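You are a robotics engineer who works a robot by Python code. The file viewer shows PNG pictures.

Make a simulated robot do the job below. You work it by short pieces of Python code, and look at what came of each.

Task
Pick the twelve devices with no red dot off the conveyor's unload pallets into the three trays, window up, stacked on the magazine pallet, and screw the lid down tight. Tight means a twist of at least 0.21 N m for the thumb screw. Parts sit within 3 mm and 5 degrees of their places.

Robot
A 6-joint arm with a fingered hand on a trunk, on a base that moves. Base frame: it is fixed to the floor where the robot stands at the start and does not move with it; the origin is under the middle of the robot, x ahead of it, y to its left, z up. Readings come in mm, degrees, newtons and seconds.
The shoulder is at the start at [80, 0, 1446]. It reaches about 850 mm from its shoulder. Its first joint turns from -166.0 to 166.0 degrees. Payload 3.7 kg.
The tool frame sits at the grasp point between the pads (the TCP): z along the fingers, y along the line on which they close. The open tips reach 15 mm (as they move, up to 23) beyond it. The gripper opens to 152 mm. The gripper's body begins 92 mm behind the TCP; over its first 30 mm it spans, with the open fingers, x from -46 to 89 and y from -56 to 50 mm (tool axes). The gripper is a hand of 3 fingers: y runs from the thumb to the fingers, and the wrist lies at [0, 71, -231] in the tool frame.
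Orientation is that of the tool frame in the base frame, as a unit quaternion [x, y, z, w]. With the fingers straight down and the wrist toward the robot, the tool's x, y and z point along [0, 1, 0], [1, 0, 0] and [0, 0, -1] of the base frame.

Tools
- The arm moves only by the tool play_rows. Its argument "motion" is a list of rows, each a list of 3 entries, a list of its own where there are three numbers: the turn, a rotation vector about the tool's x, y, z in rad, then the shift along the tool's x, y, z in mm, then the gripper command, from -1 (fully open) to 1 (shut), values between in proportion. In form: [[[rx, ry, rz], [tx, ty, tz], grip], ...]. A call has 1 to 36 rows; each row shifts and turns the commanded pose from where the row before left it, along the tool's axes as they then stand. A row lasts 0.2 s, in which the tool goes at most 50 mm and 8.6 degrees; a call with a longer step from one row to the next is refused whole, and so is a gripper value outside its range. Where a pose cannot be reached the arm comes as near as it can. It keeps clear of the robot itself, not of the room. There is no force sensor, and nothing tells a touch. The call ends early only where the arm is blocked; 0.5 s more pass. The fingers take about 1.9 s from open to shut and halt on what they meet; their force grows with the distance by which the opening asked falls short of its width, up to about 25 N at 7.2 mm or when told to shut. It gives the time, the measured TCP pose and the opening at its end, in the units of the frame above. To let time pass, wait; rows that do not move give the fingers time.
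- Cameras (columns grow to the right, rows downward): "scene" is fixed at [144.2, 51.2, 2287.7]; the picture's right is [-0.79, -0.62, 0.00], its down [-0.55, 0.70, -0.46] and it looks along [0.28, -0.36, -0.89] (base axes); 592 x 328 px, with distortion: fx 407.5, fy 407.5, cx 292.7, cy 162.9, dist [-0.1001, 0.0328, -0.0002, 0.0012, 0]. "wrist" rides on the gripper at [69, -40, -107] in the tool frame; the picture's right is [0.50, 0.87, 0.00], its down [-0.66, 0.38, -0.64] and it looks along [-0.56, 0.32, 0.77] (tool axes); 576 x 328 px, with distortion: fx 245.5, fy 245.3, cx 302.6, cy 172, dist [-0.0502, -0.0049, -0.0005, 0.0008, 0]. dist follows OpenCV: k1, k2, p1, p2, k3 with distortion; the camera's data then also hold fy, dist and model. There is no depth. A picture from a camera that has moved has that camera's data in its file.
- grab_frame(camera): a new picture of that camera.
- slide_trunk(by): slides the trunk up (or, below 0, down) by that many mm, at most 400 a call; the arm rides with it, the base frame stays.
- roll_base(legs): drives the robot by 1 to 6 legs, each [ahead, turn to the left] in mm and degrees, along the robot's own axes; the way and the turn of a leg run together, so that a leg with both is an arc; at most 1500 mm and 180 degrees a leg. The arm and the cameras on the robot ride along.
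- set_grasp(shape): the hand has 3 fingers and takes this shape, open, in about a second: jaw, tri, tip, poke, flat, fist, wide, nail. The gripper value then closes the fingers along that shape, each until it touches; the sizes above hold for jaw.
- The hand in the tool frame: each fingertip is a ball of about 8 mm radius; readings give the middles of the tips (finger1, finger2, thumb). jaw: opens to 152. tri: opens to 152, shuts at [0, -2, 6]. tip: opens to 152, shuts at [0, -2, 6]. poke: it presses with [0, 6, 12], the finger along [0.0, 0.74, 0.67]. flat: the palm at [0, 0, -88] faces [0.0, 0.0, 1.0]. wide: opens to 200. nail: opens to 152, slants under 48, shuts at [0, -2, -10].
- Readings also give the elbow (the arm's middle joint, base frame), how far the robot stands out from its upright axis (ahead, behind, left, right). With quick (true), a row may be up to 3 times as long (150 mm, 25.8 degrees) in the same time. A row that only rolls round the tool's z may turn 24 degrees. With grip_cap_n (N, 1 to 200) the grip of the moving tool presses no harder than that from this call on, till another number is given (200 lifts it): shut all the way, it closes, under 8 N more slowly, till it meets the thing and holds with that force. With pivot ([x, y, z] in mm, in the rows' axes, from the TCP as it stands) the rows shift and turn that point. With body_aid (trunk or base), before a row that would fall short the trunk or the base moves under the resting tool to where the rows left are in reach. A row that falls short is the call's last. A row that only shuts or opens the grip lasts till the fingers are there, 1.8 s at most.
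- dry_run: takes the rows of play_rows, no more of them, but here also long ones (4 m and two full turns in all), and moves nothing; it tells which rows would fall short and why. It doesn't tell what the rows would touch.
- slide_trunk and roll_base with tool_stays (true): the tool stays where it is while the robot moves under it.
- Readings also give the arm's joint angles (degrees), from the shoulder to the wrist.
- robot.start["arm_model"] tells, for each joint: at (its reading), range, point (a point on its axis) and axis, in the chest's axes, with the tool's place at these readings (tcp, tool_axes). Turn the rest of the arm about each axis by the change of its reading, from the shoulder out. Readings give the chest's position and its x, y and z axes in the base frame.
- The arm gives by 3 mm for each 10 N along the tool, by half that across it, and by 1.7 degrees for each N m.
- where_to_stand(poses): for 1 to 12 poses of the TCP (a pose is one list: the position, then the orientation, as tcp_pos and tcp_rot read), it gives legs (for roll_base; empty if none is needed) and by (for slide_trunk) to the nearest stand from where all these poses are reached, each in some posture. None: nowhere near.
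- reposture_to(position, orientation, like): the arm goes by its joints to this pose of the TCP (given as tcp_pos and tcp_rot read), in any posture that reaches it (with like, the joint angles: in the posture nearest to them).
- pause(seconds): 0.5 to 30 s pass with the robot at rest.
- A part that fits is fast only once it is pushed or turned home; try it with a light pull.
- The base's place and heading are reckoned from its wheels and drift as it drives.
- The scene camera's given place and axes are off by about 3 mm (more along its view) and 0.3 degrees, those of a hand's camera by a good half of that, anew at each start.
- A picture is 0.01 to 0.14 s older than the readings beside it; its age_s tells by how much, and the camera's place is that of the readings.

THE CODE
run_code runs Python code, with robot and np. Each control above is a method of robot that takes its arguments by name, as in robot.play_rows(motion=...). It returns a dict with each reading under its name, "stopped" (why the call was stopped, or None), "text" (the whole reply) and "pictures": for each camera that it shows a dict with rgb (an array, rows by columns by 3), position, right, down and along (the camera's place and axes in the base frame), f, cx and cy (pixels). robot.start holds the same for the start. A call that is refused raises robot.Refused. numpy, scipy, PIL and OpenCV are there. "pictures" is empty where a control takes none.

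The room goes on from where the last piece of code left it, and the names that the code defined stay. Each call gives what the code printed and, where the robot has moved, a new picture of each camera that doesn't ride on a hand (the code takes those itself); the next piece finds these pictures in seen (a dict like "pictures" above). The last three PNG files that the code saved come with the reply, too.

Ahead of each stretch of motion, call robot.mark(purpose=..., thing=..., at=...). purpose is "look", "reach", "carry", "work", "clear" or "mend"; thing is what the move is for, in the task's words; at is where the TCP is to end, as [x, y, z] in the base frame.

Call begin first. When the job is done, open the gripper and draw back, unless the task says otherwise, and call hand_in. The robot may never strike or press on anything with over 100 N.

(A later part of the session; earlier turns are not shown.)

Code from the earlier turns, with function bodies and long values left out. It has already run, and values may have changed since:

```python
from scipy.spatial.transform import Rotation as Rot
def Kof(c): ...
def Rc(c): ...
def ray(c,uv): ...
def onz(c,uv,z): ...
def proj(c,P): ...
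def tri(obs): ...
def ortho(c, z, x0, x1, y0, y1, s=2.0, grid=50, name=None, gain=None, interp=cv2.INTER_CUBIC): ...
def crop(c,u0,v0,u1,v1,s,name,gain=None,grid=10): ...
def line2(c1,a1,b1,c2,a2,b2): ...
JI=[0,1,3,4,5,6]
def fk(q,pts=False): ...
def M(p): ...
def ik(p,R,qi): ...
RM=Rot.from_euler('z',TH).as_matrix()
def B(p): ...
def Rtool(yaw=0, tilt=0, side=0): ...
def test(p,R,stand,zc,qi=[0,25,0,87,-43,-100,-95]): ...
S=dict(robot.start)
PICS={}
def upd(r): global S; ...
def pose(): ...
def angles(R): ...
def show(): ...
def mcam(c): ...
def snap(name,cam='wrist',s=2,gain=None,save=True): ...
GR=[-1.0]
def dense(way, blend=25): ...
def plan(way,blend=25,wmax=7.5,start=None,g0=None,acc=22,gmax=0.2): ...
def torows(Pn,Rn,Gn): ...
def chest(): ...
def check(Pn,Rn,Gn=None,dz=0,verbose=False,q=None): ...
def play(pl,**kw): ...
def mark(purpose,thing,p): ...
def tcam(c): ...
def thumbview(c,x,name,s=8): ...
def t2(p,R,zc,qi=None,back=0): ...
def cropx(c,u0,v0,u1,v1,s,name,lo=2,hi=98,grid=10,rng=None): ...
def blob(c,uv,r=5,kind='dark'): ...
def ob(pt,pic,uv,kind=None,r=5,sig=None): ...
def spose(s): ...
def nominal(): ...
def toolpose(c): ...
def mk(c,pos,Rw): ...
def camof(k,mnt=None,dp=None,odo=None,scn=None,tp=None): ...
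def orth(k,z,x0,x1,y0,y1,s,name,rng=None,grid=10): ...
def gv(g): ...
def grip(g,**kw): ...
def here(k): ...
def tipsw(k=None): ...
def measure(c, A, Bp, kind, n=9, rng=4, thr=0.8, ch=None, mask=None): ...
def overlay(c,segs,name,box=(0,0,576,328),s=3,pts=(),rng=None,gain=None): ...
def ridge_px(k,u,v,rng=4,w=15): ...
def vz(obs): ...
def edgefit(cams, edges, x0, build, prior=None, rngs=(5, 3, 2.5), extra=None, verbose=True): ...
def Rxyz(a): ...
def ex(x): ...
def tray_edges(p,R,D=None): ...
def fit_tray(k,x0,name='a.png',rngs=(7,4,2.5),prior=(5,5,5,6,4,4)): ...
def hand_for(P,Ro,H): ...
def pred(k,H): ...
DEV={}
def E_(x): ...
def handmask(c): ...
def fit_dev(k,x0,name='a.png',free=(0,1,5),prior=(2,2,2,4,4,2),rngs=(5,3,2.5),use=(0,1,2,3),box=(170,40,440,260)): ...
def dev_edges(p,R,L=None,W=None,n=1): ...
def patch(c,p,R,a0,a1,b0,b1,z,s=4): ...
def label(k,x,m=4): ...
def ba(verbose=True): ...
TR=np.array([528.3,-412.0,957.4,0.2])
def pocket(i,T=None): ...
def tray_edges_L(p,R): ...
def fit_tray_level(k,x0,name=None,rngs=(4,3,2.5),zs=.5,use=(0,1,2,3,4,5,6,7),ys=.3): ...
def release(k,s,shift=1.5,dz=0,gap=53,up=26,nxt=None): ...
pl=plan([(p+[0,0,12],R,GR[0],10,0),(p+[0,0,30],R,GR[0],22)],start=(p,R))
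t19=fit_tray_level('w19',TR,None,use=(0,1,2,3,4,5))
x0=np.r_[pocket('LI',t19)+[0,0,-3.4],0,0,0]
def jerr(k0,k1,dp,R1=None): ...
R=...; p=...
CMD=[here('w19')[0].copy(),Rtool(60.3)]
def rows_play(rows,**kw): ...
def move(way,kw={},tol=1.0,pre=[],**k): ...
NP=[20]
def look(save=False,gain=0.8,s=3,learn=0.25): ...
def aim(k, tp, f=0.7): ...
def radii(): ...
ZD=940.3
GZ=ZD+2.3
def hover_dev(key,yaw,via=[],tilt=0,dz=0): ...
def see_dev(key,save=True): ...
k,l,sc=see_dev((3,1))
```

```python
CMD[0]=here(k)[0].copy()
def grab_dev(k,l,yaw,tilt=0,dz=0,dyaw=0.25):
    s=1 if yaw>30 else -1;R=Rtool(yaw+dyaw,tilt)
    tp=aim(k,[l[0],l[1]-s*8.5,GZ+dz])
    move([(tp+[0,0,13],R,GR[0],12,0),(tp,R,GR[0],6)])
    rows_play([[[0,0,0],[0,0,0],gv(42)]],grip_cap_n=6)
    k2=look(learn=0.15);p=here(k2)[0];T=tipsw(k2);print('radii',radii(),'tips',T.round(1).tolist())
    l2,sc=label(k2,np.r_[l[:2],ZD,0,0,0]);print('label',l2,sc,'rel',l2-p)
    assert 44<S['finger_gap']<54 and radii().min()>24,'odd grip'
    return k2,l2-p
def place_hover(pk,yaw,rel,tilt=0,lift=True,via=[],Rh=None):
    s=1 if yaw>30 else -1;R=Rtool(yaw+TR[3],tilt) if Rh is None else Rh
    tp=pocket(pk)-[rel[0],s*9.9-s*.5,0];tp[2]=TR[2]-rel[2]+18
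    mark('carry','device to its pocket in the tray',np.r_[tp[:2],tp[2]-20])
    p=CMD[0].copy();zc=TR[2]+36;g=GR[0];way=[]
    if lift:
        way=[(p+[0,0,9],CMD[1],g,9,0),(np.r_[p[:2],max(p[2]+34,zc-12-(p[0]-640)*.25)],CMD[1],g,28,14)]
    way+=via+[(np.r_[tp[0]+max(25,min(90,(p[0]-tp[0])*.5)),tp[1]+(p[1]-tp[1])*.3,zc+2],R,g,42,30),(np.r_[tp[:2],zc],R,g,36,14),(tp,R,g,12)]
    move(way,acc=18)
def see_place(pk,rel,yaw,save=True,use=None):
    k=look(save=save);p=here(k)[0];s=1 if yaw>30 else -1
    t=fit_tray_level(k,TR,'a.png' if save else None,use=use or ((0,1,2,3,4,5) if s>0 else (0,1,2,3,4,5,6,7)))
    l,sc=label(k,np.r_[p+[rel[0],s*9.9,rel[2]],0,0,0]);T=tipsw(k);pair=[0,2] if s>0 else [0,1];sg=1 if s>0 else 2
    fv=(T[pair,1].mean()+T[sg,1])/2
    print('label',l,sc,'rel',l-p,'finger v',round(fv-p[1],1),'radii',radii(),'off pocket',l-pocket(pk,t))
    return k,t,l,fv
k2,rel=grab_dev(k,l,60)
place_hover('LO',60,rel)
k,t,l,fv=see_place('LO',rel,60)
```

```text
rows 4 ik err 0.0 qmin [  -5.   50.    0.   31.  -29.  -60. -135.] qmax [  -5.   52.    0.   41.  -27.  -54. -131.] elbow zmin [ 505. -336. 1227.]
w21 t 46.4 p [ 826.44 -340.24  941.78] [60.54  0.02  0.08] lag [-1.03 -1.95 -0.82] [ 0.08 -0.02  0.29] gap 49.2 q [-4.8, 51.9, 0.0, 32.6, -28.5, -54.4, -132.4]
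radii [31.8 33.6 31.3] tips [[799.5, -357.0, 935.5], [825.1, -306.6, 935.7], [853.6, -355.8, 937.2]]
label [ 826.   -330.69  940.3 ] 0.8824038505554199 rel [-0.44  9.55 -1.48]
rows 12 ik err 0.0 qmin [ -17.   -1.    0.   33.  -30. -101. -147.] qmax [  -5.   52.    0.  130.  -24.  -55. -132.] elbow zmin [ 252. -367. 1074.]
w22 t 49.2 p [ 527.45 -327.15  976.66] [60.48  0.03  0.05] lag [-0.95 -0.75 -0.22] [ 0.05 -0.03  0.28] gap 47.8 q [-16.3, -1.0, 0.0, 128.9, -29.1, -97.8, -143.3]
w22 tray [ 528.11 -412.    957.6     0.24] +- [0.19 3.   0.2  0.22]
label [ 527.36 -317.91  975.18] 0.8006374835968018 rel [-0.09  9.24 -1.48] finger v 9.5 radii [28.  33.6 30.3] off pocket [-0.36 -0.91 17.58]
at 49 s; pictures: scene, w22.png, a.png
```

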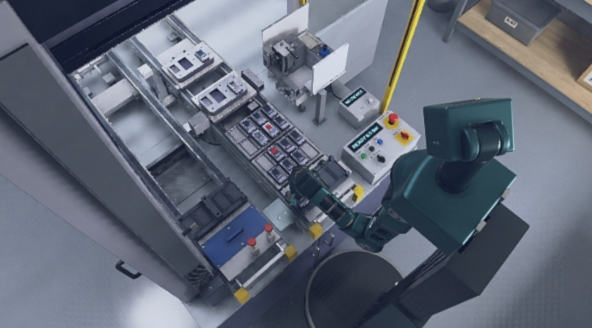

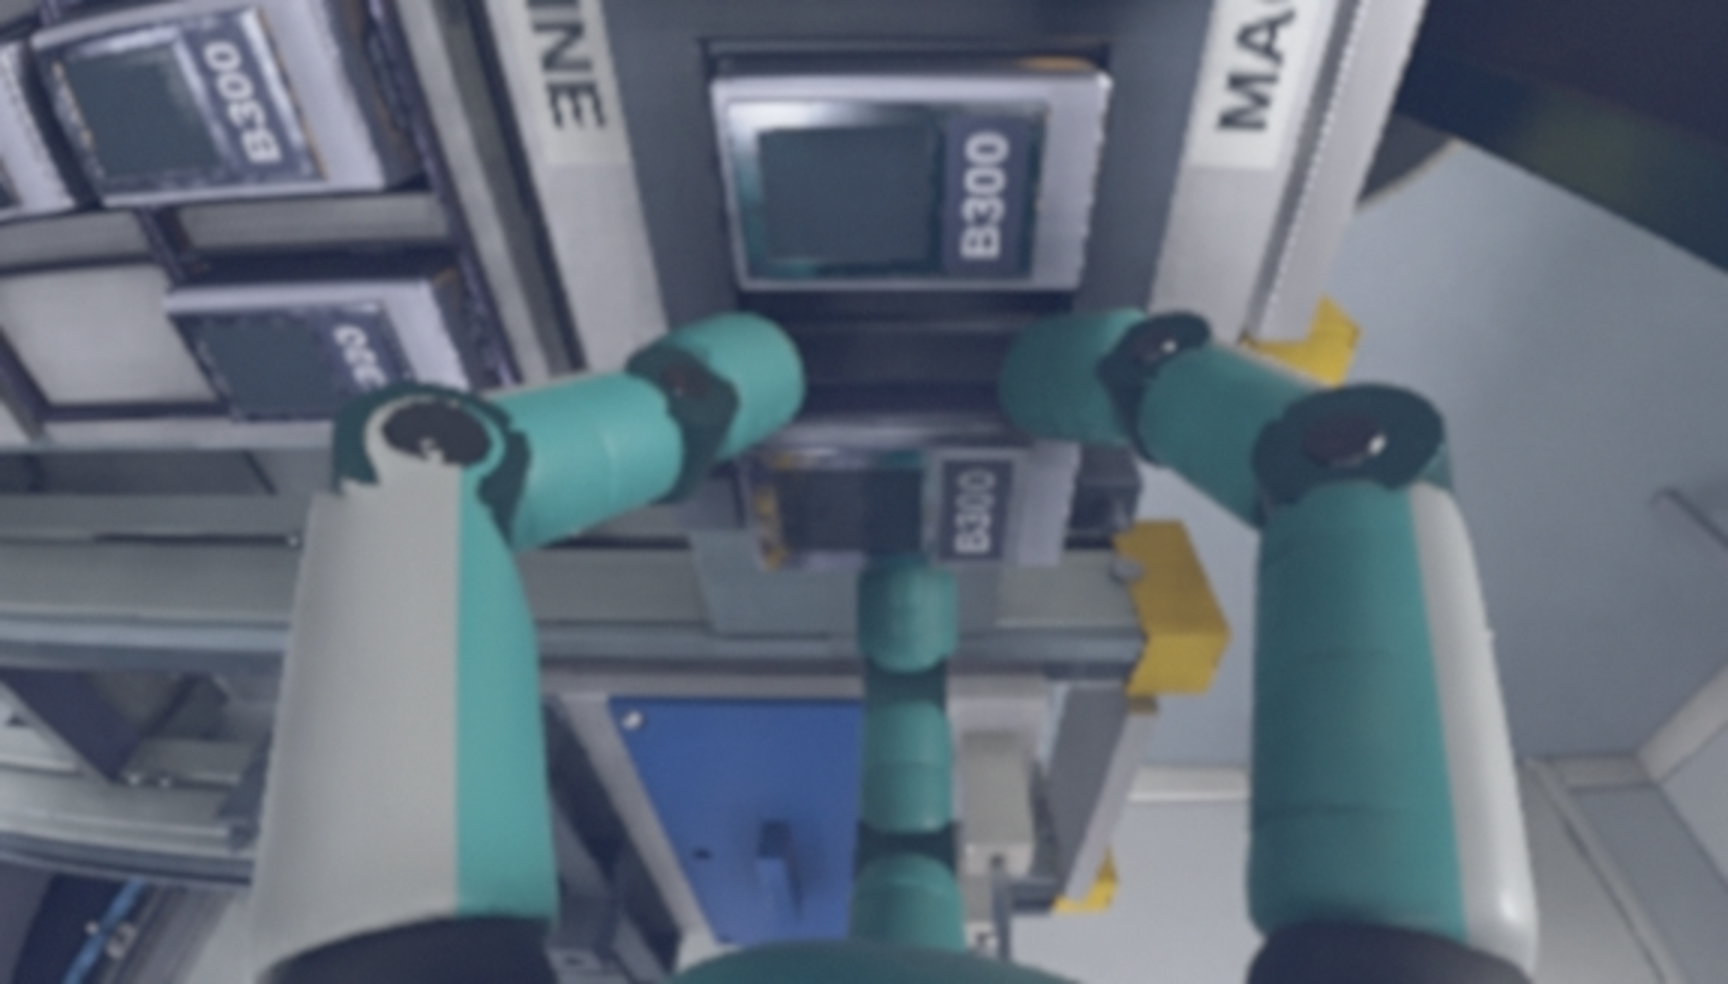

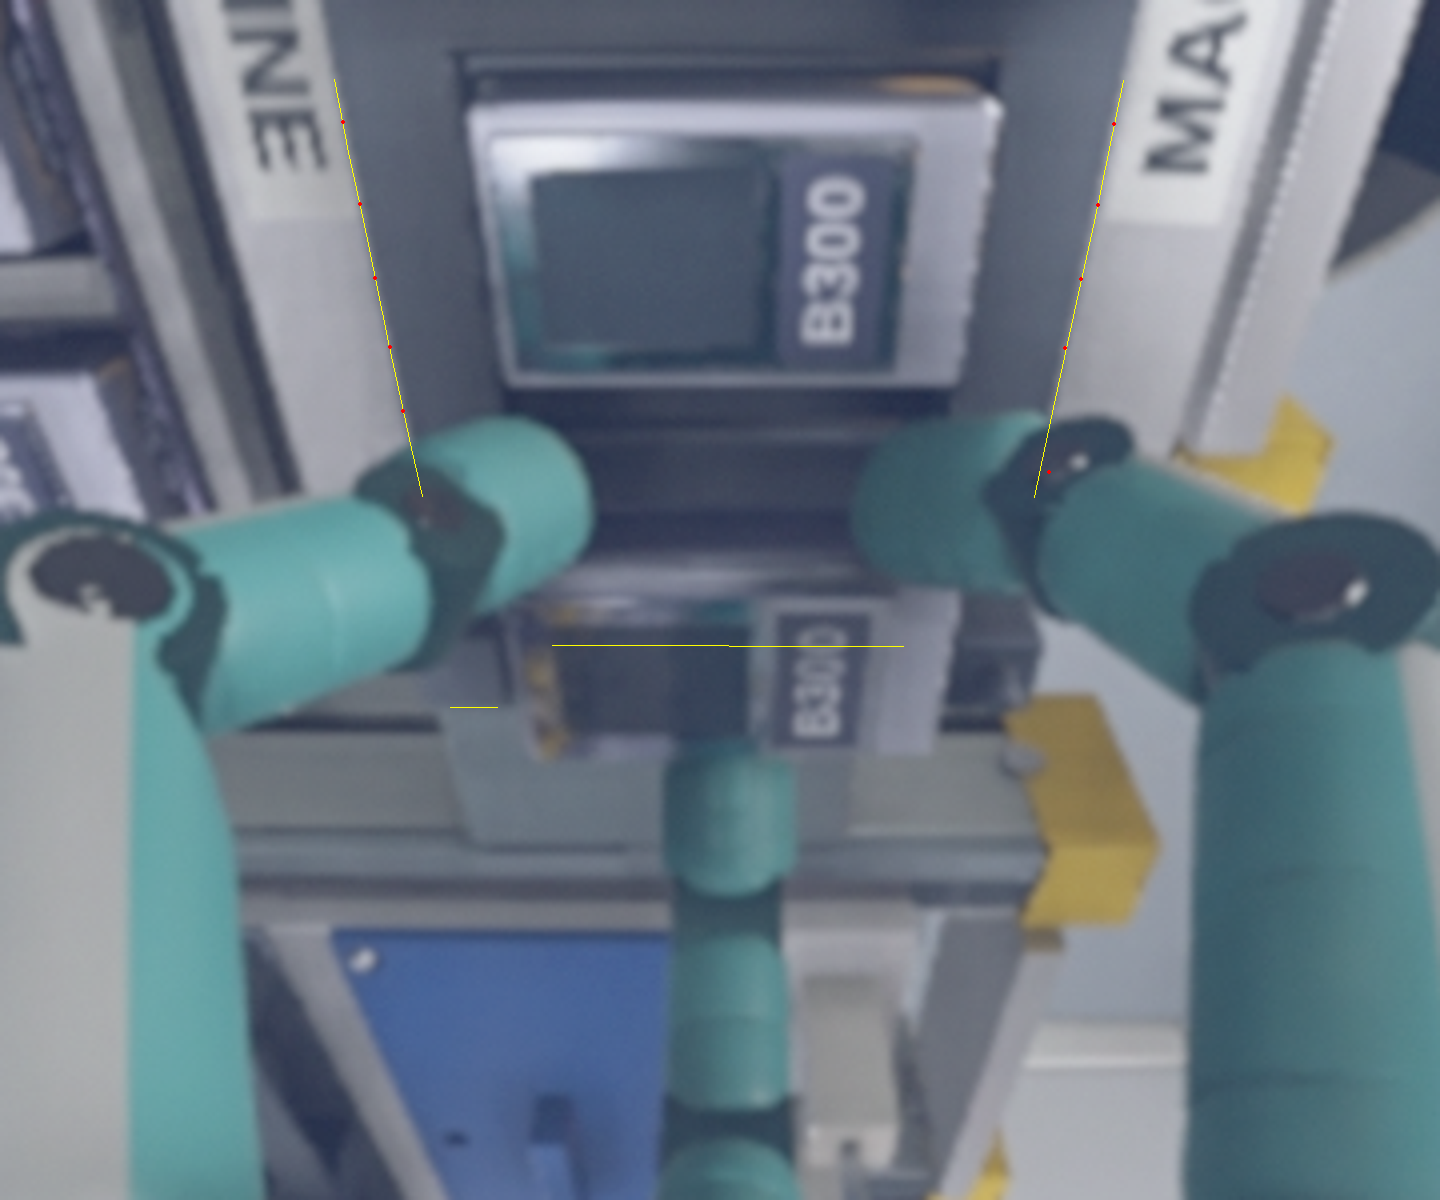

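```python
for z in (952,953,954,955):
    print(z,[label(kk,np.r_[528.3,-368.5,z,0,0,0])[0][:2] for kk in('w19','w22')])
print(fit_dev('w22',[528.3,-368.5,953.5,0,0,0],None,free=(0,1,2,5))[0])
def put(k,pk,t,l,fv,rel,yaw,hz=-1.3,Rh=None,bias=0.4):
    s=1 if yaw>30 else -1;p=here(k)[0];R=CMD[1] if Rh is None else Rh
    dv=np.array([l[0],(l[1]+fv)/2]);tp=p.copy();tp[:2]+=pocket(pk,t)[:2]+[0,s*bias]-dv;tp[2]=TR[2]+hz-rel[2]
    tp=aim(k,tp)
    move([(tp+[0,0,11],R,GR[0],10,0),(tp,R,GR[0],5)])
def letgo(yaw,shift=1.3,gap=53):
    s=1 if yaw>30 else -1
    mark('clear','device in the tray',CMD[0]+[0,0,30])
    sh=(CMD[1].T@np.array([0,s*shift,-.6])).tolist()
    rows_play([[[0,0,0],sh,gv(gap)],[[0,0,0],[0,0,0],gv(gap)],[[0,0,0],[0,0,0],gv(gap)]])
    return [(CMD[0]+[0,s*1.0,11],CMD[1].copy(),GR[0],9,0)]
put(k,'LO',t,l,fv,rel,60)
k,t,l,fv=see_place('LO',rel,60)
```

```text
952 [array([ 527.96, -368.16]), array([ 527.39, -367.84])]
953 [array([ 528.08, -368.84]), array([ 527.46, -368.16])]
954 [array([ 528.21, -369.41]), array([ 527.58, -368.41])]
955 [array([ 528.27, -370.09]), array([ 527.64, -368.72])]
edges [(0, 0, 20, -0.0), (0, 1, 4, 0.2), (0, 2, 12, 0.0), (0, 3, 12, 0.1)]
w22 dev [ 527.39 -368.25  952.48    0.      0.     -0.  ] +- [0.04 0.04 0.15 0.11] rel TCP [ -0.07 -41.09 -24.18]
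[ 527.39 -368.25  952.48    0.      0.     -0.  ]
rows 4 ik err 0.0 qmin [ -17.   -2.    0.  126.  -29.  -98. -143.] qmax [ -17.   -1.    0.  129.  -29.  -94. -141.] elbow zmin [ 243. -370. 1073.]
w23 t 50.2 p [ 528.89 -326.02  958.35] [60.46 -0.04  0.03] lag [ 0.57 -0.47  0.66] [0.02 0.04 0.19] gap 47.8 q [-16.6, -2.4, 0.0, 125.8, -29.0, -94.1, -140.9]
w23 tray [ 529.2  -412.    957.45   -0.03] +- [0.19 3.   0.16 0.23]
label [ 528.8  -316.78  956.87] 0.7877492308616638 rel [-0.09  9.24 -1.48] finger v 9.4 radii [28.  33.6 30.3] off pocket [-0.45  0.22 -0.58]
at 50 s; pictures: scene, w23.png, a.png
```

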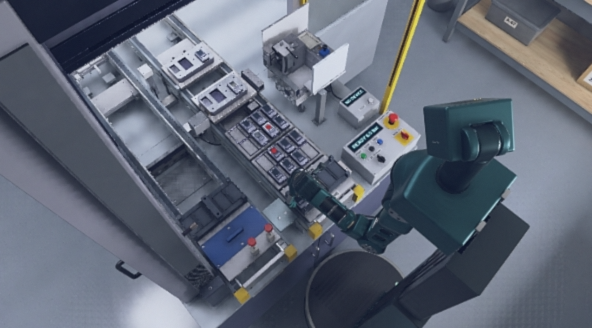

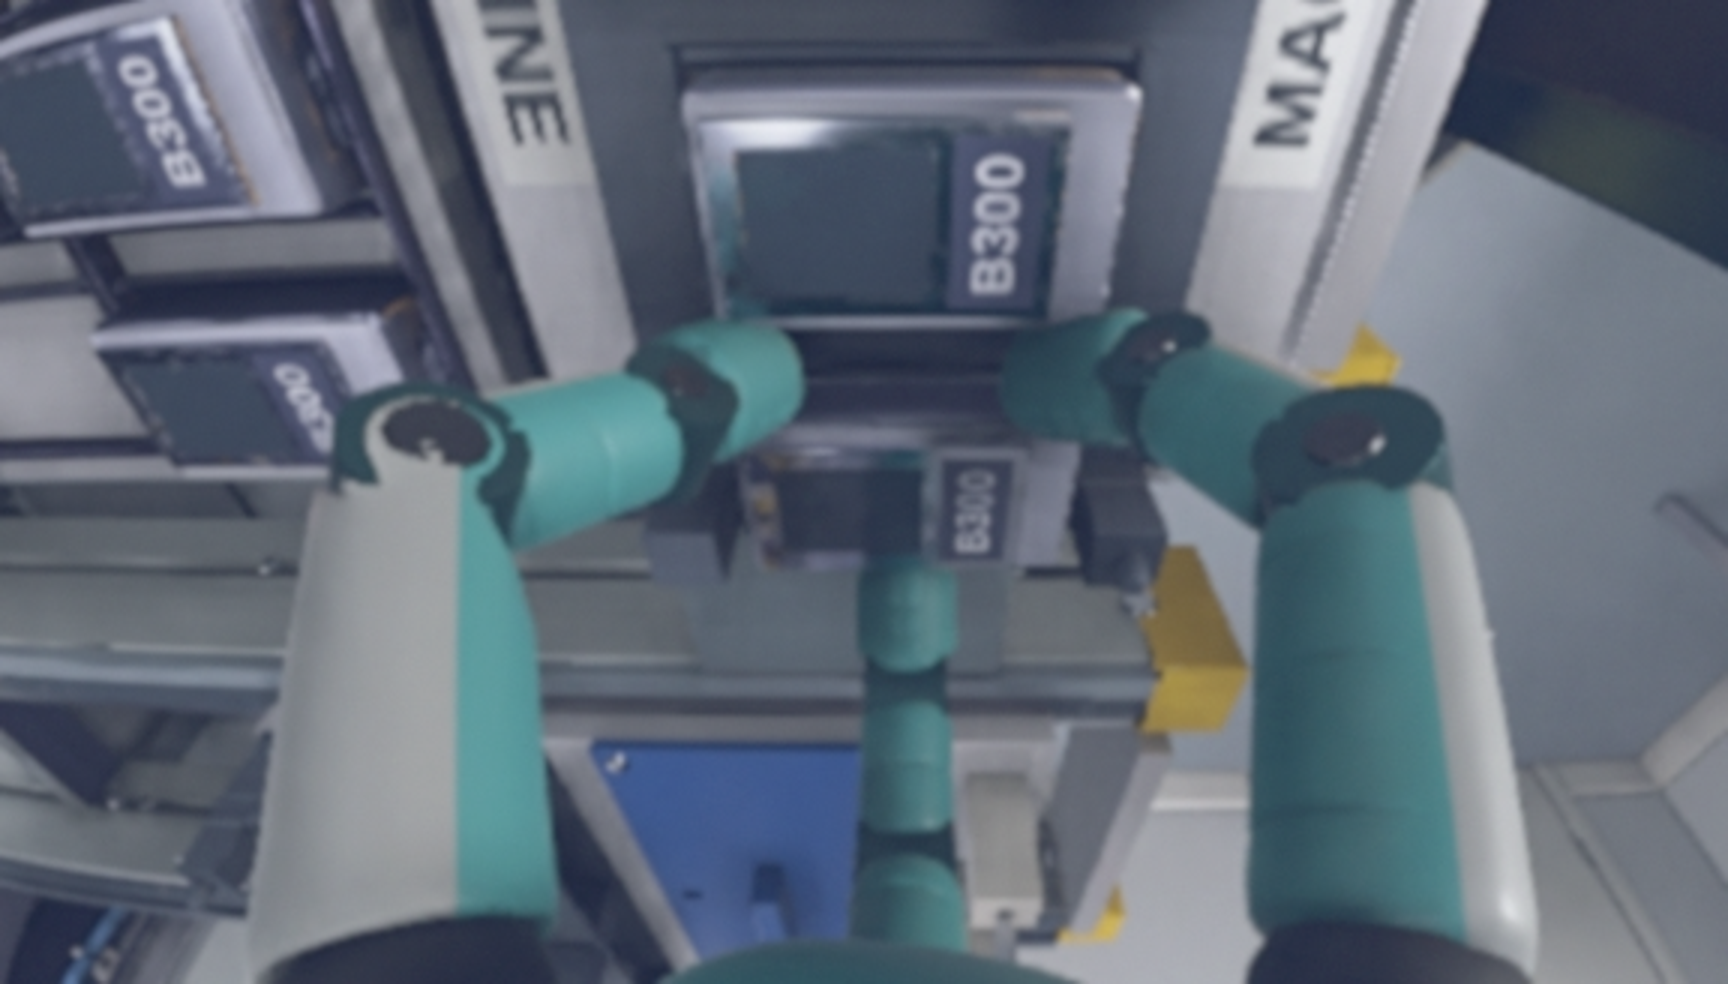

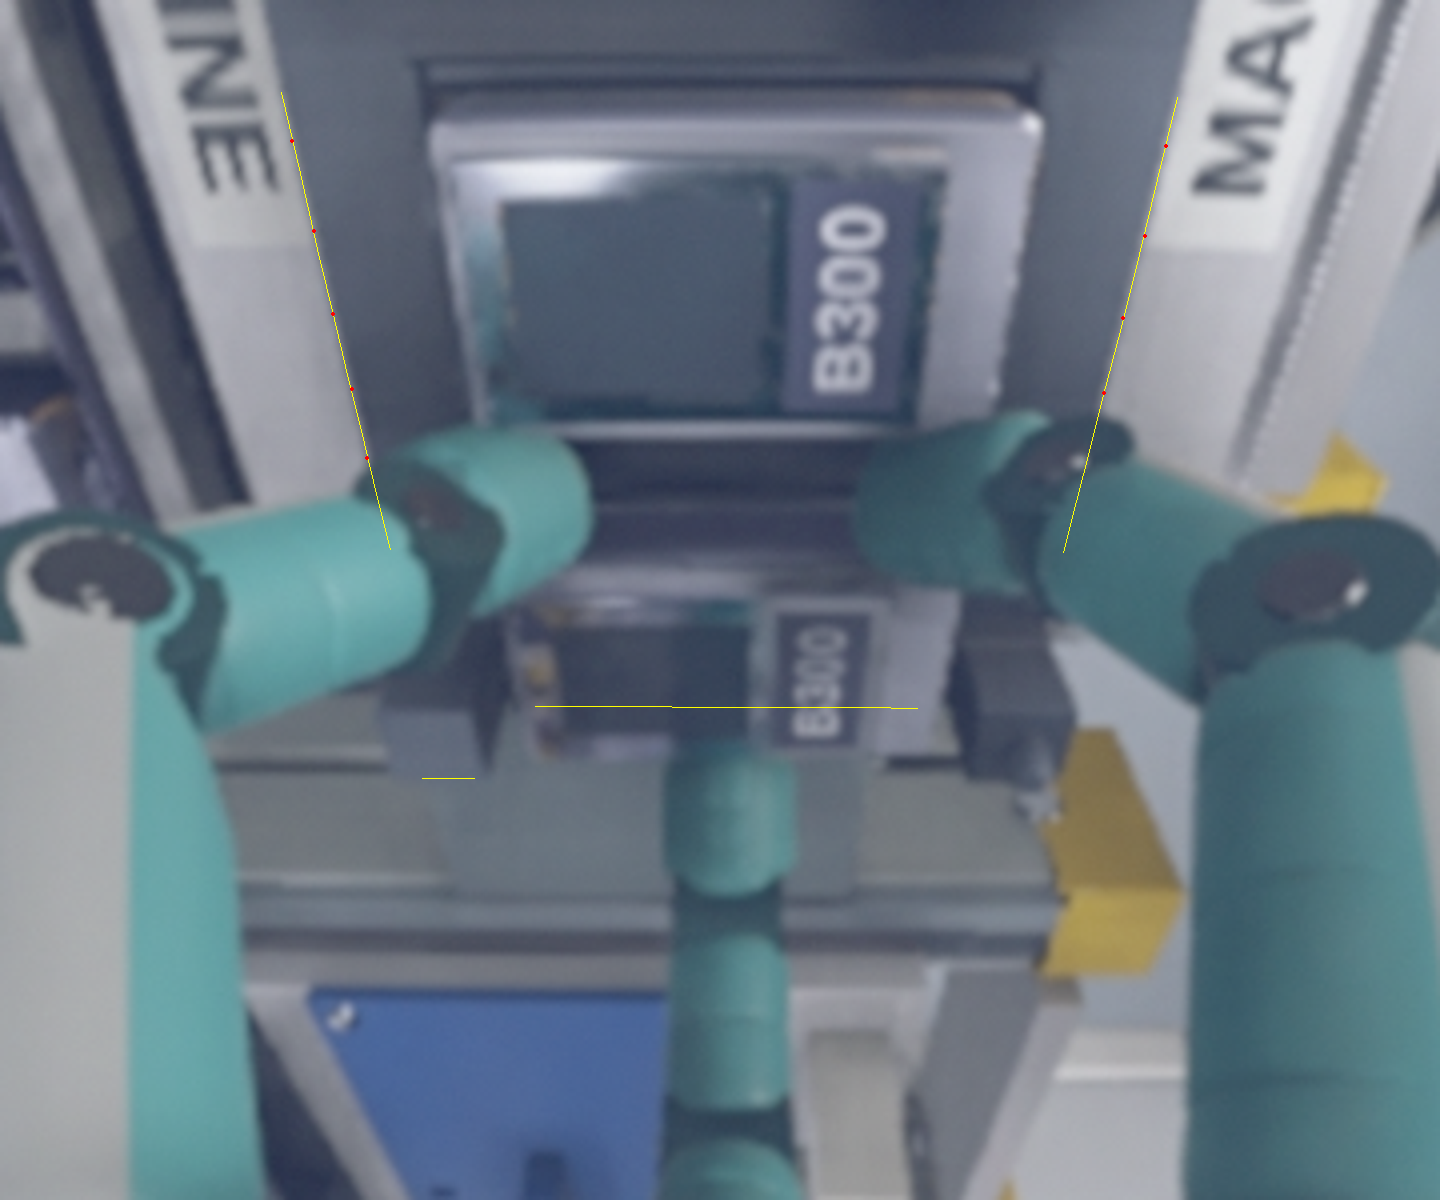

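```python
rows_play([[[0,0,0],[0,0,2.2],GR[0]]]) if False else None
def letgo(yaw,shift=1.3,gap=53,down=0):
    s=1 if yaw>30 else -1
    mark('clear','device in the tray',CMD[0]+[0,0,30])
    sh=(CMD[1].T@np.array([0,s*shift,-.5])).tolist();pre=[]
    if down>0.8: pre=[[[0,0,0],(CMD[1].T@np.array([0,0,-down])).tolist(),GR[0]],[[0,0,0],[0,0,0],GR[0]]]
    rows_play(pre+[[[0,0,0],sh,gv(gap)],[[0,0,0],[0,0,0],gv(gap)],[[0,0,0],[0,0,0],gv(gap)]])
    return [(CMD[0]+[0,s*1.0,11],CMD[1].copy(),GR[0],9,0),(CMD[0]+[0,s*1.0,32],CMD[1].copy(),GR[0],26,12)]
via=letgo(60,down=2.0)
hover_dev((1,3),0,via=via+[((600,-385,998),Rtool(28),gv(56),42,40)])
k,l,sc=see_dev((1,3))
x,_=fit_dev(k,np.r_[l,0,0,0.25],use=(0,1,2))
```

```text
rows 13 ik err 0.0 qmin [ -17.   -3.    0.   88.  -44. -111. -143.] qmax [   0.   27.    0.  129.  -29.  -94. -104.] elbow zmin [ 242. -370. 1073.]
w24 t 54.7 p [ 658.17 -428.82  966.44] [0.18 0.02 0.28] lag [-0.23  0.58 -0.16] [ 0.28 -0.02 -0.07] gap 54.8 q [0.5, 26.1, 0.0, 87.5, -42.6, -109.3, -104.2]
label [ 659.06 -437.79  940.3 ] 0.9185645580291748 shift [ 0.66 -0.09] radii [36.  35.2 35.6]
edges [(0, 0, 12, -0.1), (0, 1, 4, 0.7), (0, 2, 12, 0.1)]
w24 dev [ 658.08 -437.84  940.3     0.      0.      0.33] +- [0.06 0.08 0.23] rel TCP [ -0.09  -9.03 -26.14]
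at 55 s; pictures: scene, w24.png, a.png
```

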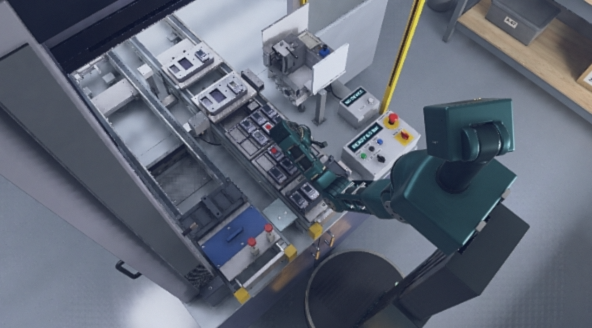

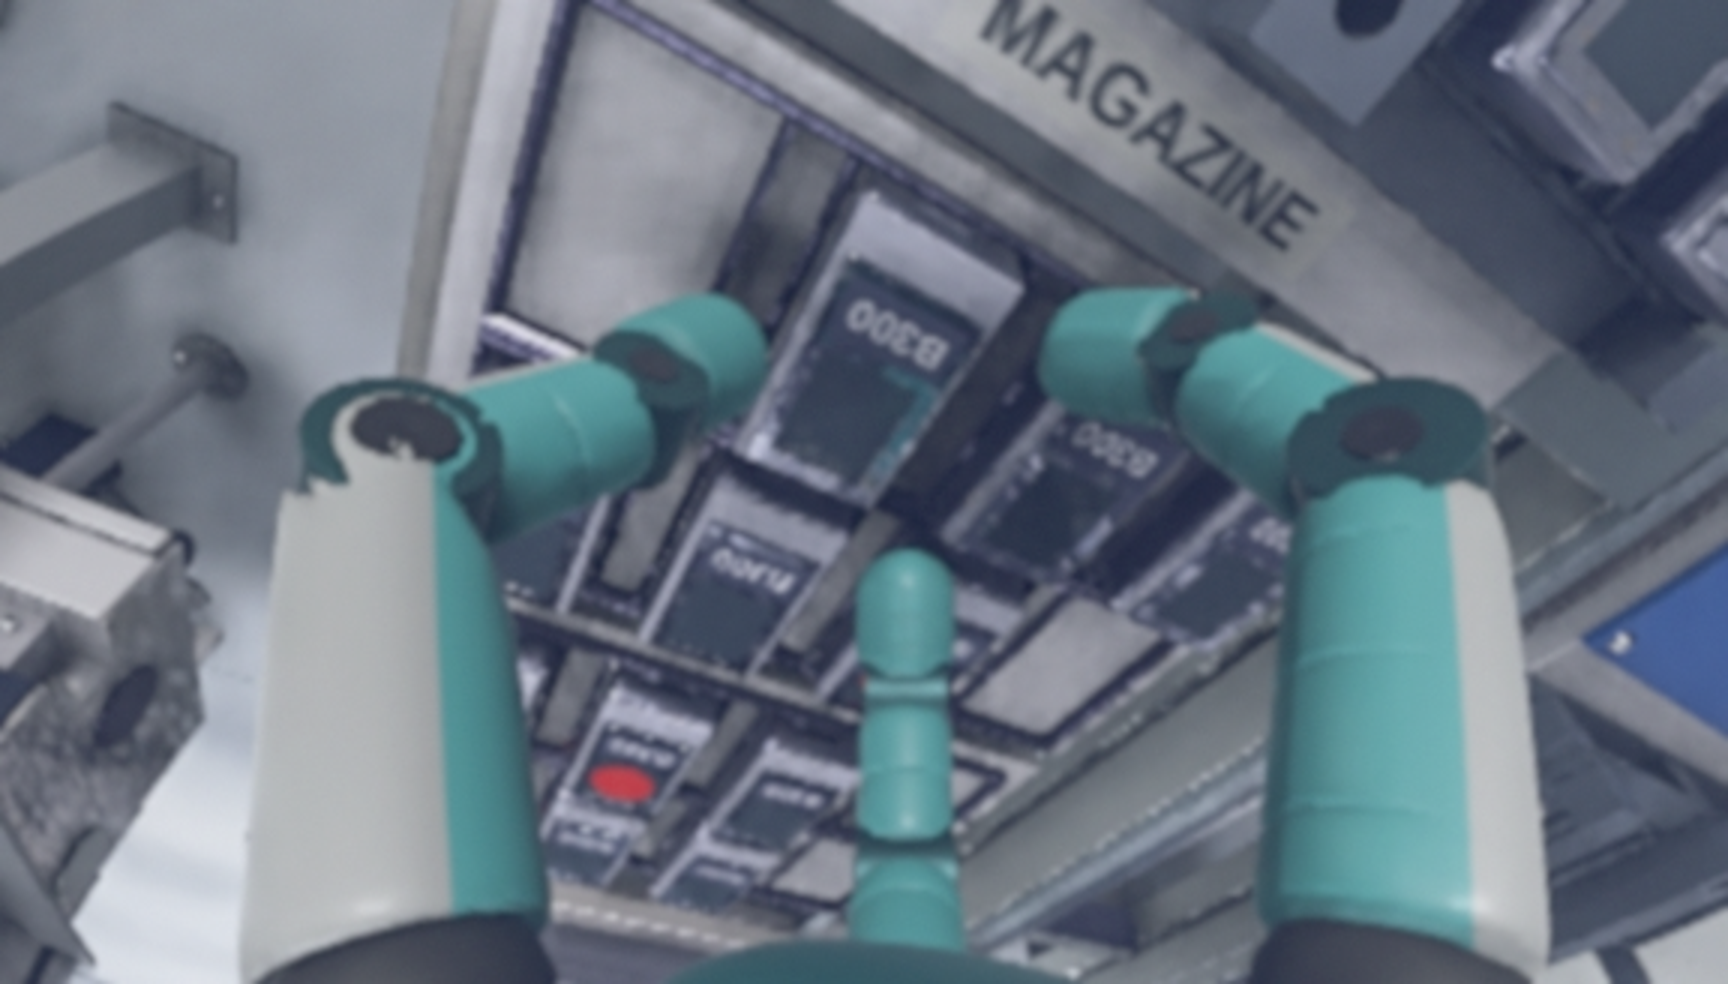

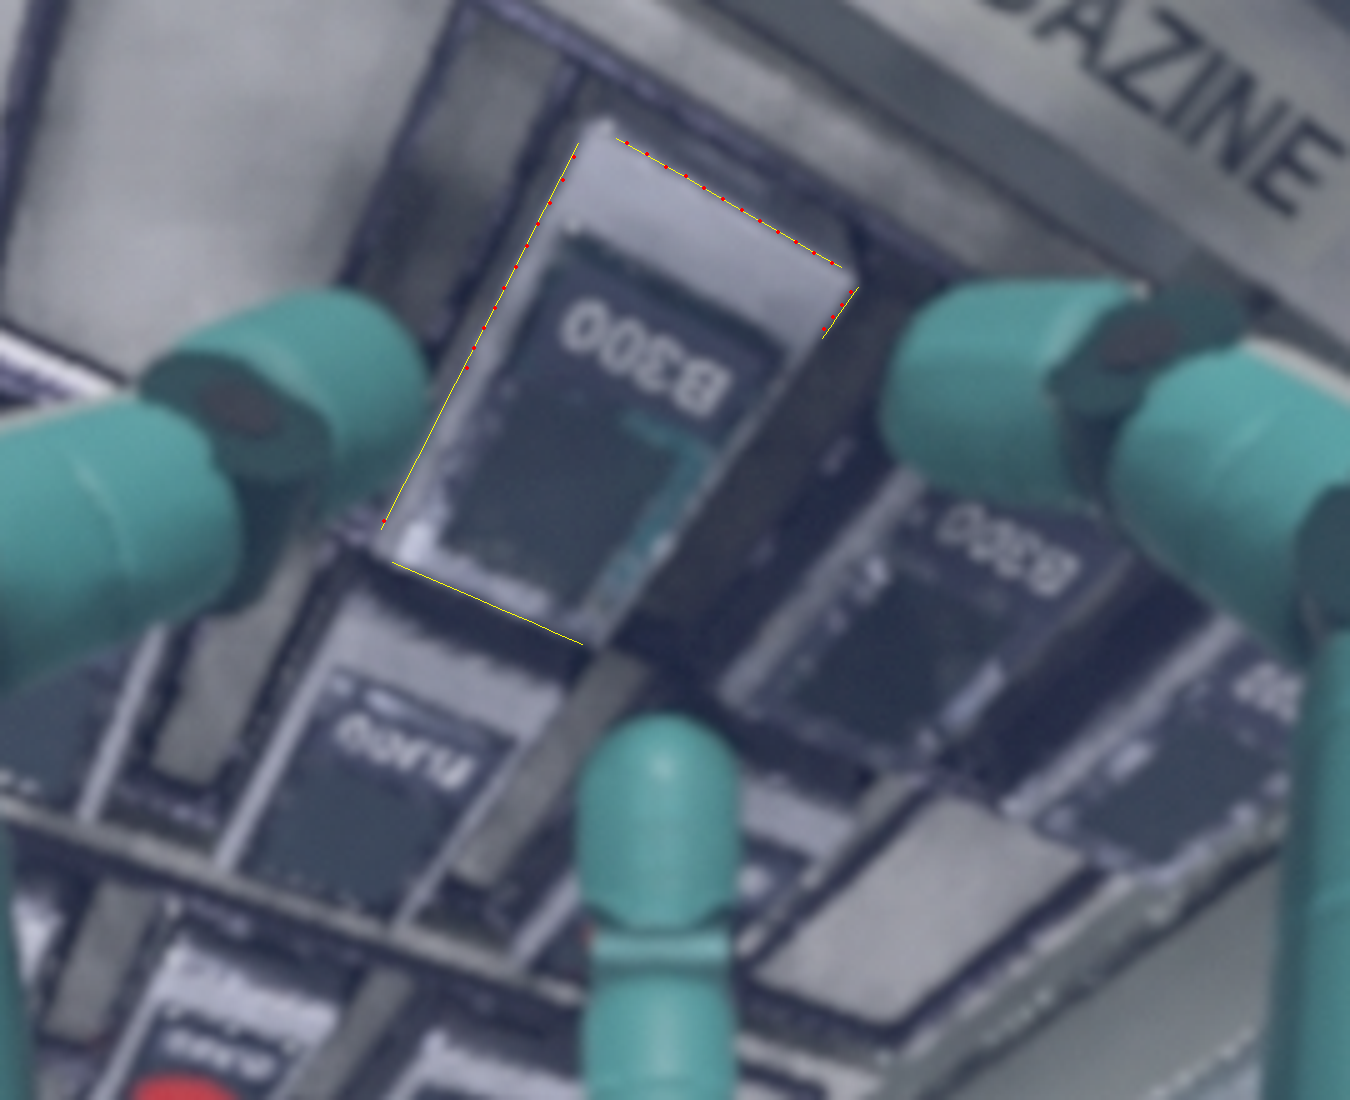

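```python
l=np.array([658.6,-437.8,ZD])
k2,rel=grab_dev(k,l,0)
def dry_place(pk,yaw,z,tilt=0,zc=None):
    s=1 if yaw>30 else -1;tp=pocket(pk)-[0,s*9.4,0];tp[2]=z
    return t2(tp,Rtool(yaw,tilt),zc or chest()[0][2],[0,10,0,120,-40,-105,-110])
for zc in (1418,1446,1478):
    for z in (960,976,993,1001,1019,1027,1044): print(zc,z,dry_place('RI',0,z,0,zc),dry_place('RO',0,z,0,zc))
```

```text
rows 4 ik err 0.0 qmin [   0.   25.    0.   84.  -43. -109. -104.] qmax [   0.   26.    0.   88.  -42. -106. -101.] elbow zmin [ 400. -370. 1121.]
w25 t 56.9 p [ 657.72 -427.44  941.94] [0.26 0.03 0.26] lag [-1.    2.17 -0.75] [ 0.26 -0.03  0.01] gap 49.3 q [0.4, 25.0, 0.0, 83.9, -41.5, -105.9, -100.8]
radii [32.2 31.1 33.1] tips [[629.5, -411.9, 937.1], [684.0, -410.8, 936.1], [657.7, -460.5, 935.5]]
label [ 658.51 -437.27  940.3 ] 0.9135493040084839 rel [ 0.78 -9.83 -1.64]
1418 960 [   3    5  117  -45 -114 -112] e0 elb [ 288 -375 1081] [  12    6  116  -42 -108 -118] e0 elb [ 291 -387 1082]
1418 976 [   3    6  120  -45 -115 -114] e5 elb [ 291 -376 1082] [  12    7  118  -43 -111 -121] e0 elb [ 298 -388 1084]
1418 993 [   3    6  122  -46 -115 -117] e13 elb [ 291 -376 1082] [  12    8  121  -44 -114 -123] e0 elb [ 307 -389 1086]
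1418 1001 [   3    6  124  -46 -115 -118] e17 elb [ 292 -376 1082] [  12    9  122  -44 -115 -125] e0 elb [ 311 -390 1087]
1418 1019 [   3    6  127  -47 -115 -120] e26 elb [ 293 -376 1082] [  12   10  124  -45 -115 -127] e9 elb [ 313 -391 1087]
1418 1027 [   3    6  128  -48 -115 -121] e30 elb [ 293 -376 1082] [  12   10  125  -45 -115 -128] e13 elb [ 314 -391 1088]
1418 1044 [   3    6  130  -49 -115 -124] e39 elb [ 296 -375 1083] [  12   10  128  -46 -115 -130] e22 elb [ 316 -391 1088]
1446 960 [   3    3  113  -43 -110 -107] e0 elb [ 278 -375 1107] [  12    4  112  -41 -104 -114] e0 elb [ 281 -385 1108]
1446 976 [   3    4  115  -44 -112 -110] e0 elb [ 283 -375 1108] [  12    5  114  -41 -106 -116] e0 elb [ 287 -386 1109]
1446 993 [   3    5  118  -45 -115 -113] e0 elb [ 290 -375 1110] [  12    6  117  -42 -109 -119] e0 elb [ 293 -387 1111]
1446 1001 [   3    6  119  -45 -115 -114] e3 elb [ 291 -376 1110] [  12    7  118  -43 -110 -120] e0 elb [ 297 -388 1111]
1446 1019 [   3    6  122  -46 -115 -117] e12 elb [ 291 -376 1110] [  12    8  120  -44 -113 -123] e0 elb [ 306 -389 1113]
1446 1027 [   3    6  123  -46 -115 -118] e16 elb [ 291 -376 1110] [  12    9  121  -44 -115 -124] e0 elb [ 310 -390 1114]
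1446 1044 [   3    6  126  -47 -115 -120] e25 elb [ 292 -376 1110] [  12   10  124  -45 -115 -127] e7 elb [ 313 -390 1115]
1478 960 [   3    2  107  -42 -104 -103] e0 elb [ 270 -375 1138] [  12    3  106  -40  -98 -109] e0 elb [ 273 -384 1139]
1478 976 [   3    3  110  -42 -107 -105] e0 elb [ 273 -375 1139] [  12    3  109  -40 -101 -112] e0 elb [ 277 -384 1139]
1478 993 [   3    3  113  -43 -110 -108] e0 elb [ 278 -375 1139] [  12    4  112  -41 -104 -114] e0 elb [ 282 -385 1140]
1478 1001 [   3    4  114  -43 -111 -109] e0 elb [ 281 -375 1140] [  12    5  113  -41 -105 -115] e0 elb [ 284 -386 1141]
1478 1019 [   3    5  117  -45 -114 -112] e0 elb [ 288 -375 1141] [  12    6  116  -42 -108 -118] e0 elb [ 291 -387 1142]
1478 1027 [   3    6  118  -45 -115 -113] e0 elb [ 291 -375 1142] [  12    6  117  -42 -109 -119] e0 elb [ 294 -387 1143]
1478 1044 [   3    6  121  -46 -115 -116] e9 elb [ 291 -376 1142] [  12    8  119  -43 -112 -122] e0 elb [ 302 -389 1145]
at 57 s; pictures: scene
```

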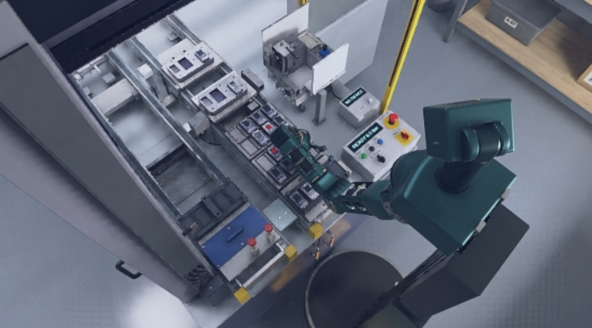

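```python
def trunk(by):
    z0=(S['chest position'][2]+S['tcp_pos'][2])/2;r=upd(robot.slide_trunk(by=float(by)))
    if r['stopped']: print('STOPPED',r['text'])
    CMD[0]=CMD[0]+[0,0,(S['chest position'][2]+S['tcp_pos'][2])/2-z0];print('chest z',S['chest position'][2],'tcp',pose()[0])
mark('carry','device to its pocket in the tray',(527.5,-446.5,957))
trunk(40)
place_hover('RI',0,rel,lift=False)
k,t,l,fv=see_place('RI',rel,0)
```

```text
chest z 1456.4 tcp [ 658.69 -429.82  981.7 ]
rows 7 ik err 0.0 qmin [   1.    4.    0.   84.  -44. -113. -111.] qmax [   3.   25.    0.  115.  -42. -106. -101.] elbow zmin [ 279. -376. 1118.]
w26 t 59.8 p [ 528.68 -446.48  975.83] [ 0.27 -0.1  -0.12] lag [ 1.01  0.12 -1.21] [-0.12  0.1   0.07] gap 47.0 q [2.6, 3.7, 0.0, 113.7, -43.5, -110.7, -108.6]
w26 tray [ 525.14 -411.54  958.08    0.22] +- [0.1  0.09 0.24 0.09]
label [ 527.74 -456.73  974.19] 0.8817683458328247 rel [ -0.93 -10.24  -1.64] finger v -9.4 radii [27.5 29.  33.3] off pocket [ 2.44 -1.19 16.11]
at 60 s; pictures: scene, w26.png, a.png
```

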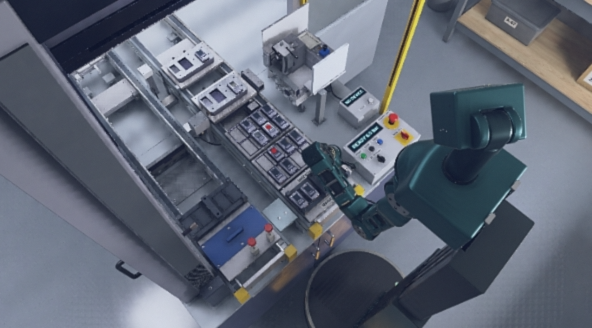

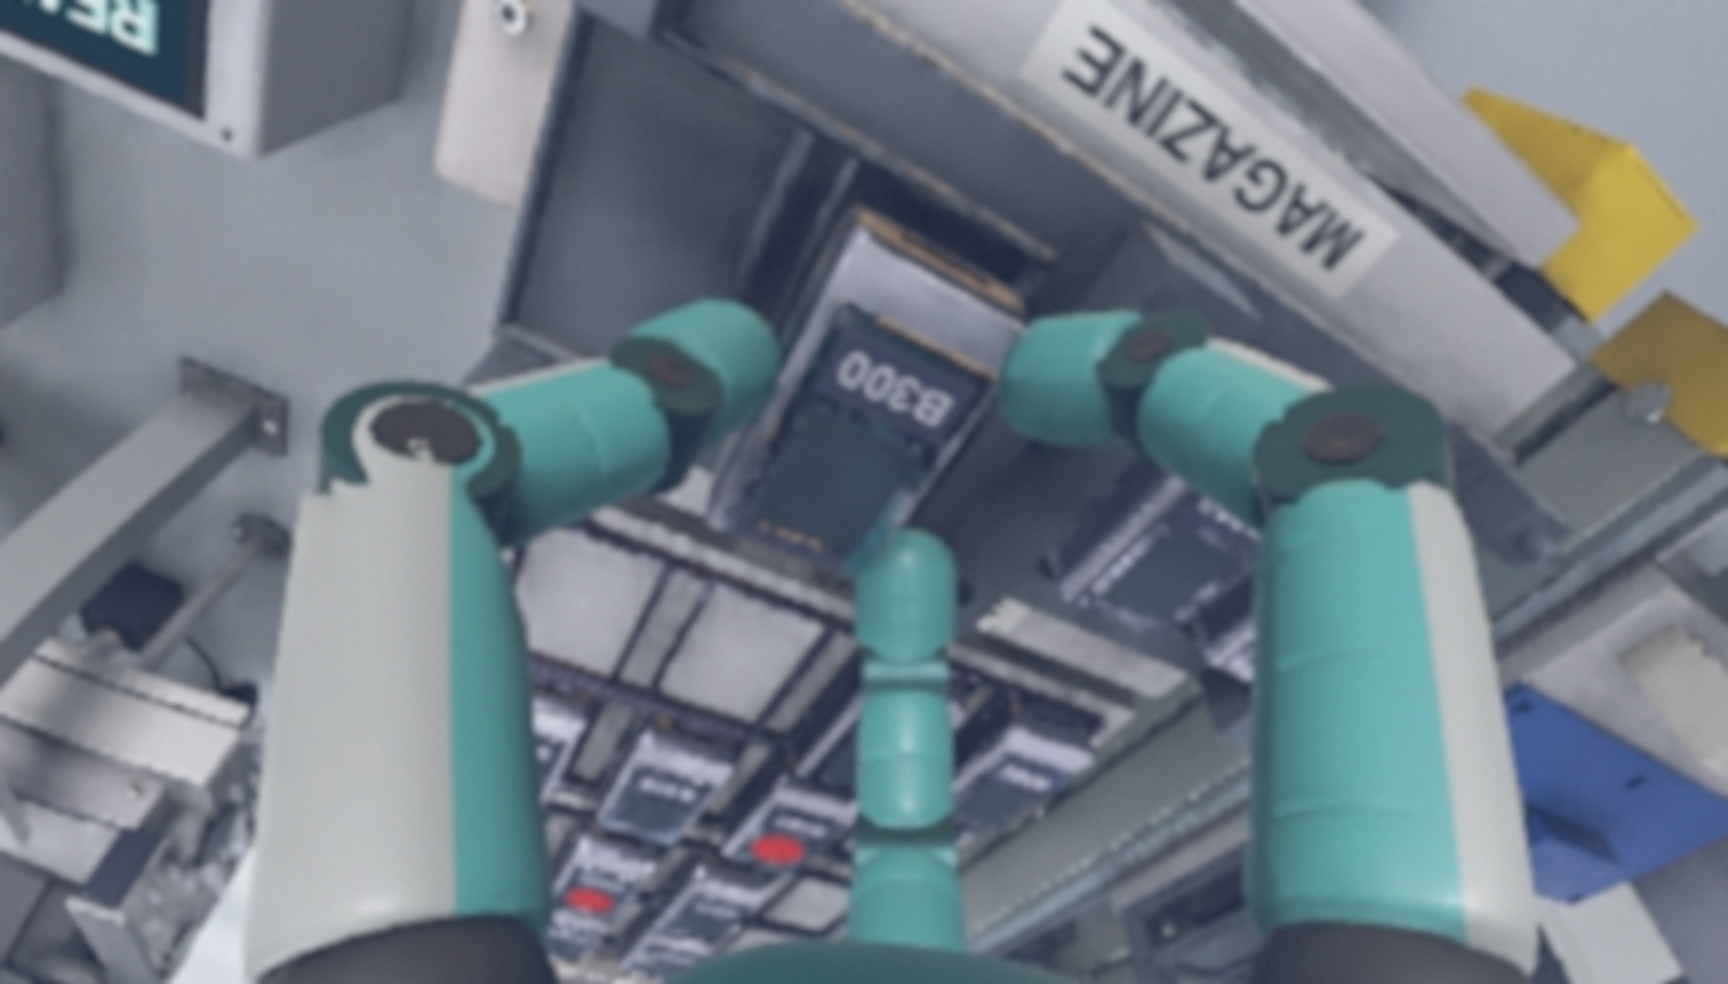

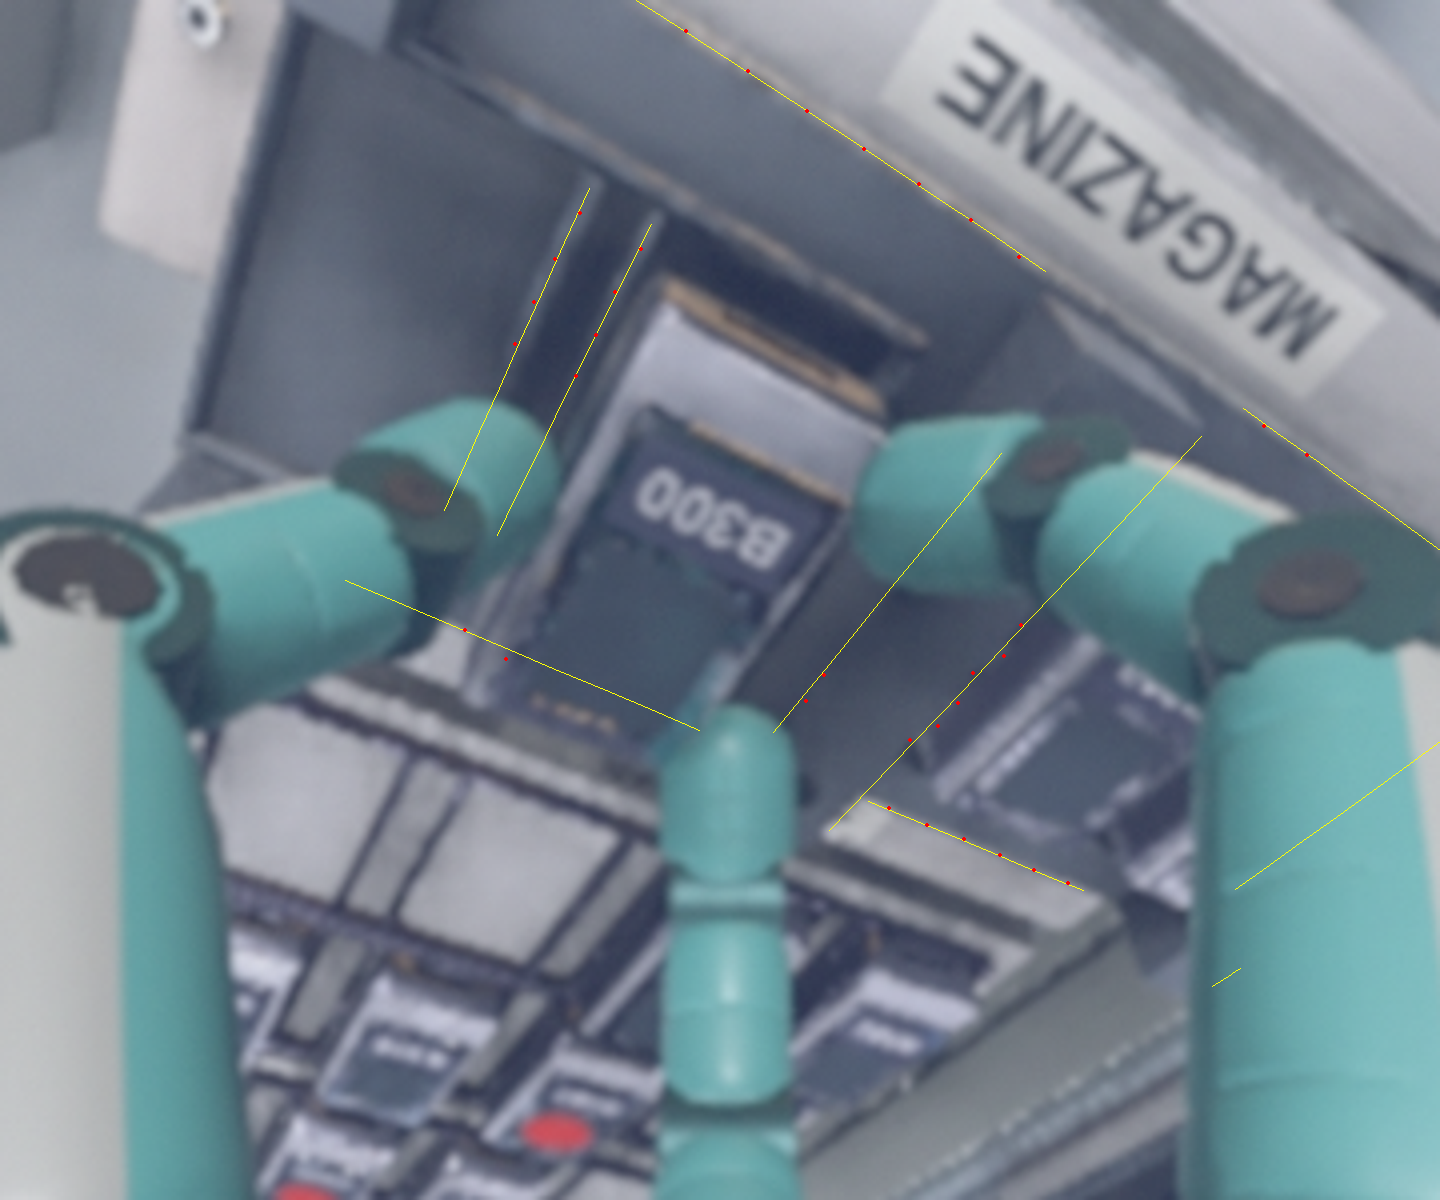

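```python
def rims(T):
    R=Rxyz([0,0,T[3]]);p=T[:3];z=-17
    L=[((-35,s*23,z),(-35,s*116,z)) for s in(1,-1)]+[((35,s*23,z),(35,s*116,z)) for s in(1,-1)]+[((-35,s*b,z),(35,s*b,z)) for s in(1,-1) for b in(23,65.2,74.4,116)]
    L+=[((-50,s*11,0),(50,s*11,0)) for s in(1,-1)]+[((s*50,-11,0),(s*50,11,0)) for s in(1,-1)]
    return [(p+R@np.array(a,float),p+R@np.array(b,float)) for a,b in L]
overlay(camof(k),rims(TR),'a.png',(130,0,480,260),4,gain=.7)
x,_=fit_dev(k,np.r_[l,0,0,0.25],'b.png',use=(0,1,2,3),free=(0,1,2,5))
print(S['fingertips'],PICS[k2]['S']['fingertips'])
orth(k,l[2],480,575,-490,-420,10,'c.png',grid=5)
overlay(camof('w7'),rims(np.r_[fit_tray_level('w7',np.r_[706,-69,999.5,.2],zs=2)]),None)
c=camof('w12');print([onz(c,q,940.3) for q in [(276.5,45),(381,45),(279,80),(376,80)]])
```

```text
edges [(0, 0, 11, -0.0), (0, 2, 11, -0.0), (0, 3, 6, 0.0)]
w26 dev [ 528.63 -456.01  969.57    0.      0.      0.54] +- [0.12 0.06 0.26 0.15] rel TCP [-0.04 -9.53 -6.26]
[[23.8, 13.8, 5.6], [-24.8, 15.1, 6.3], [0.0, -33.3, 6.5]] [[28.2, 15.6, 4.9], [-26.4, 16.5, 5.9], [0.2, -33.1, 6.3]]
w7 tray [706.45 -68.64 998.58   0.13] +- [0.06 0.06 0.09 0.05]
[array([ 561.25, -468.17,  940.3 ]), array([ 495.22, -468.3 ,  940.3 ]), array([ 561. , -445.9,  940.3]), array([ 494.45, -445.92,  940.3 ])]
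at 60 s; pictures: a.png, b.png, c.png
```

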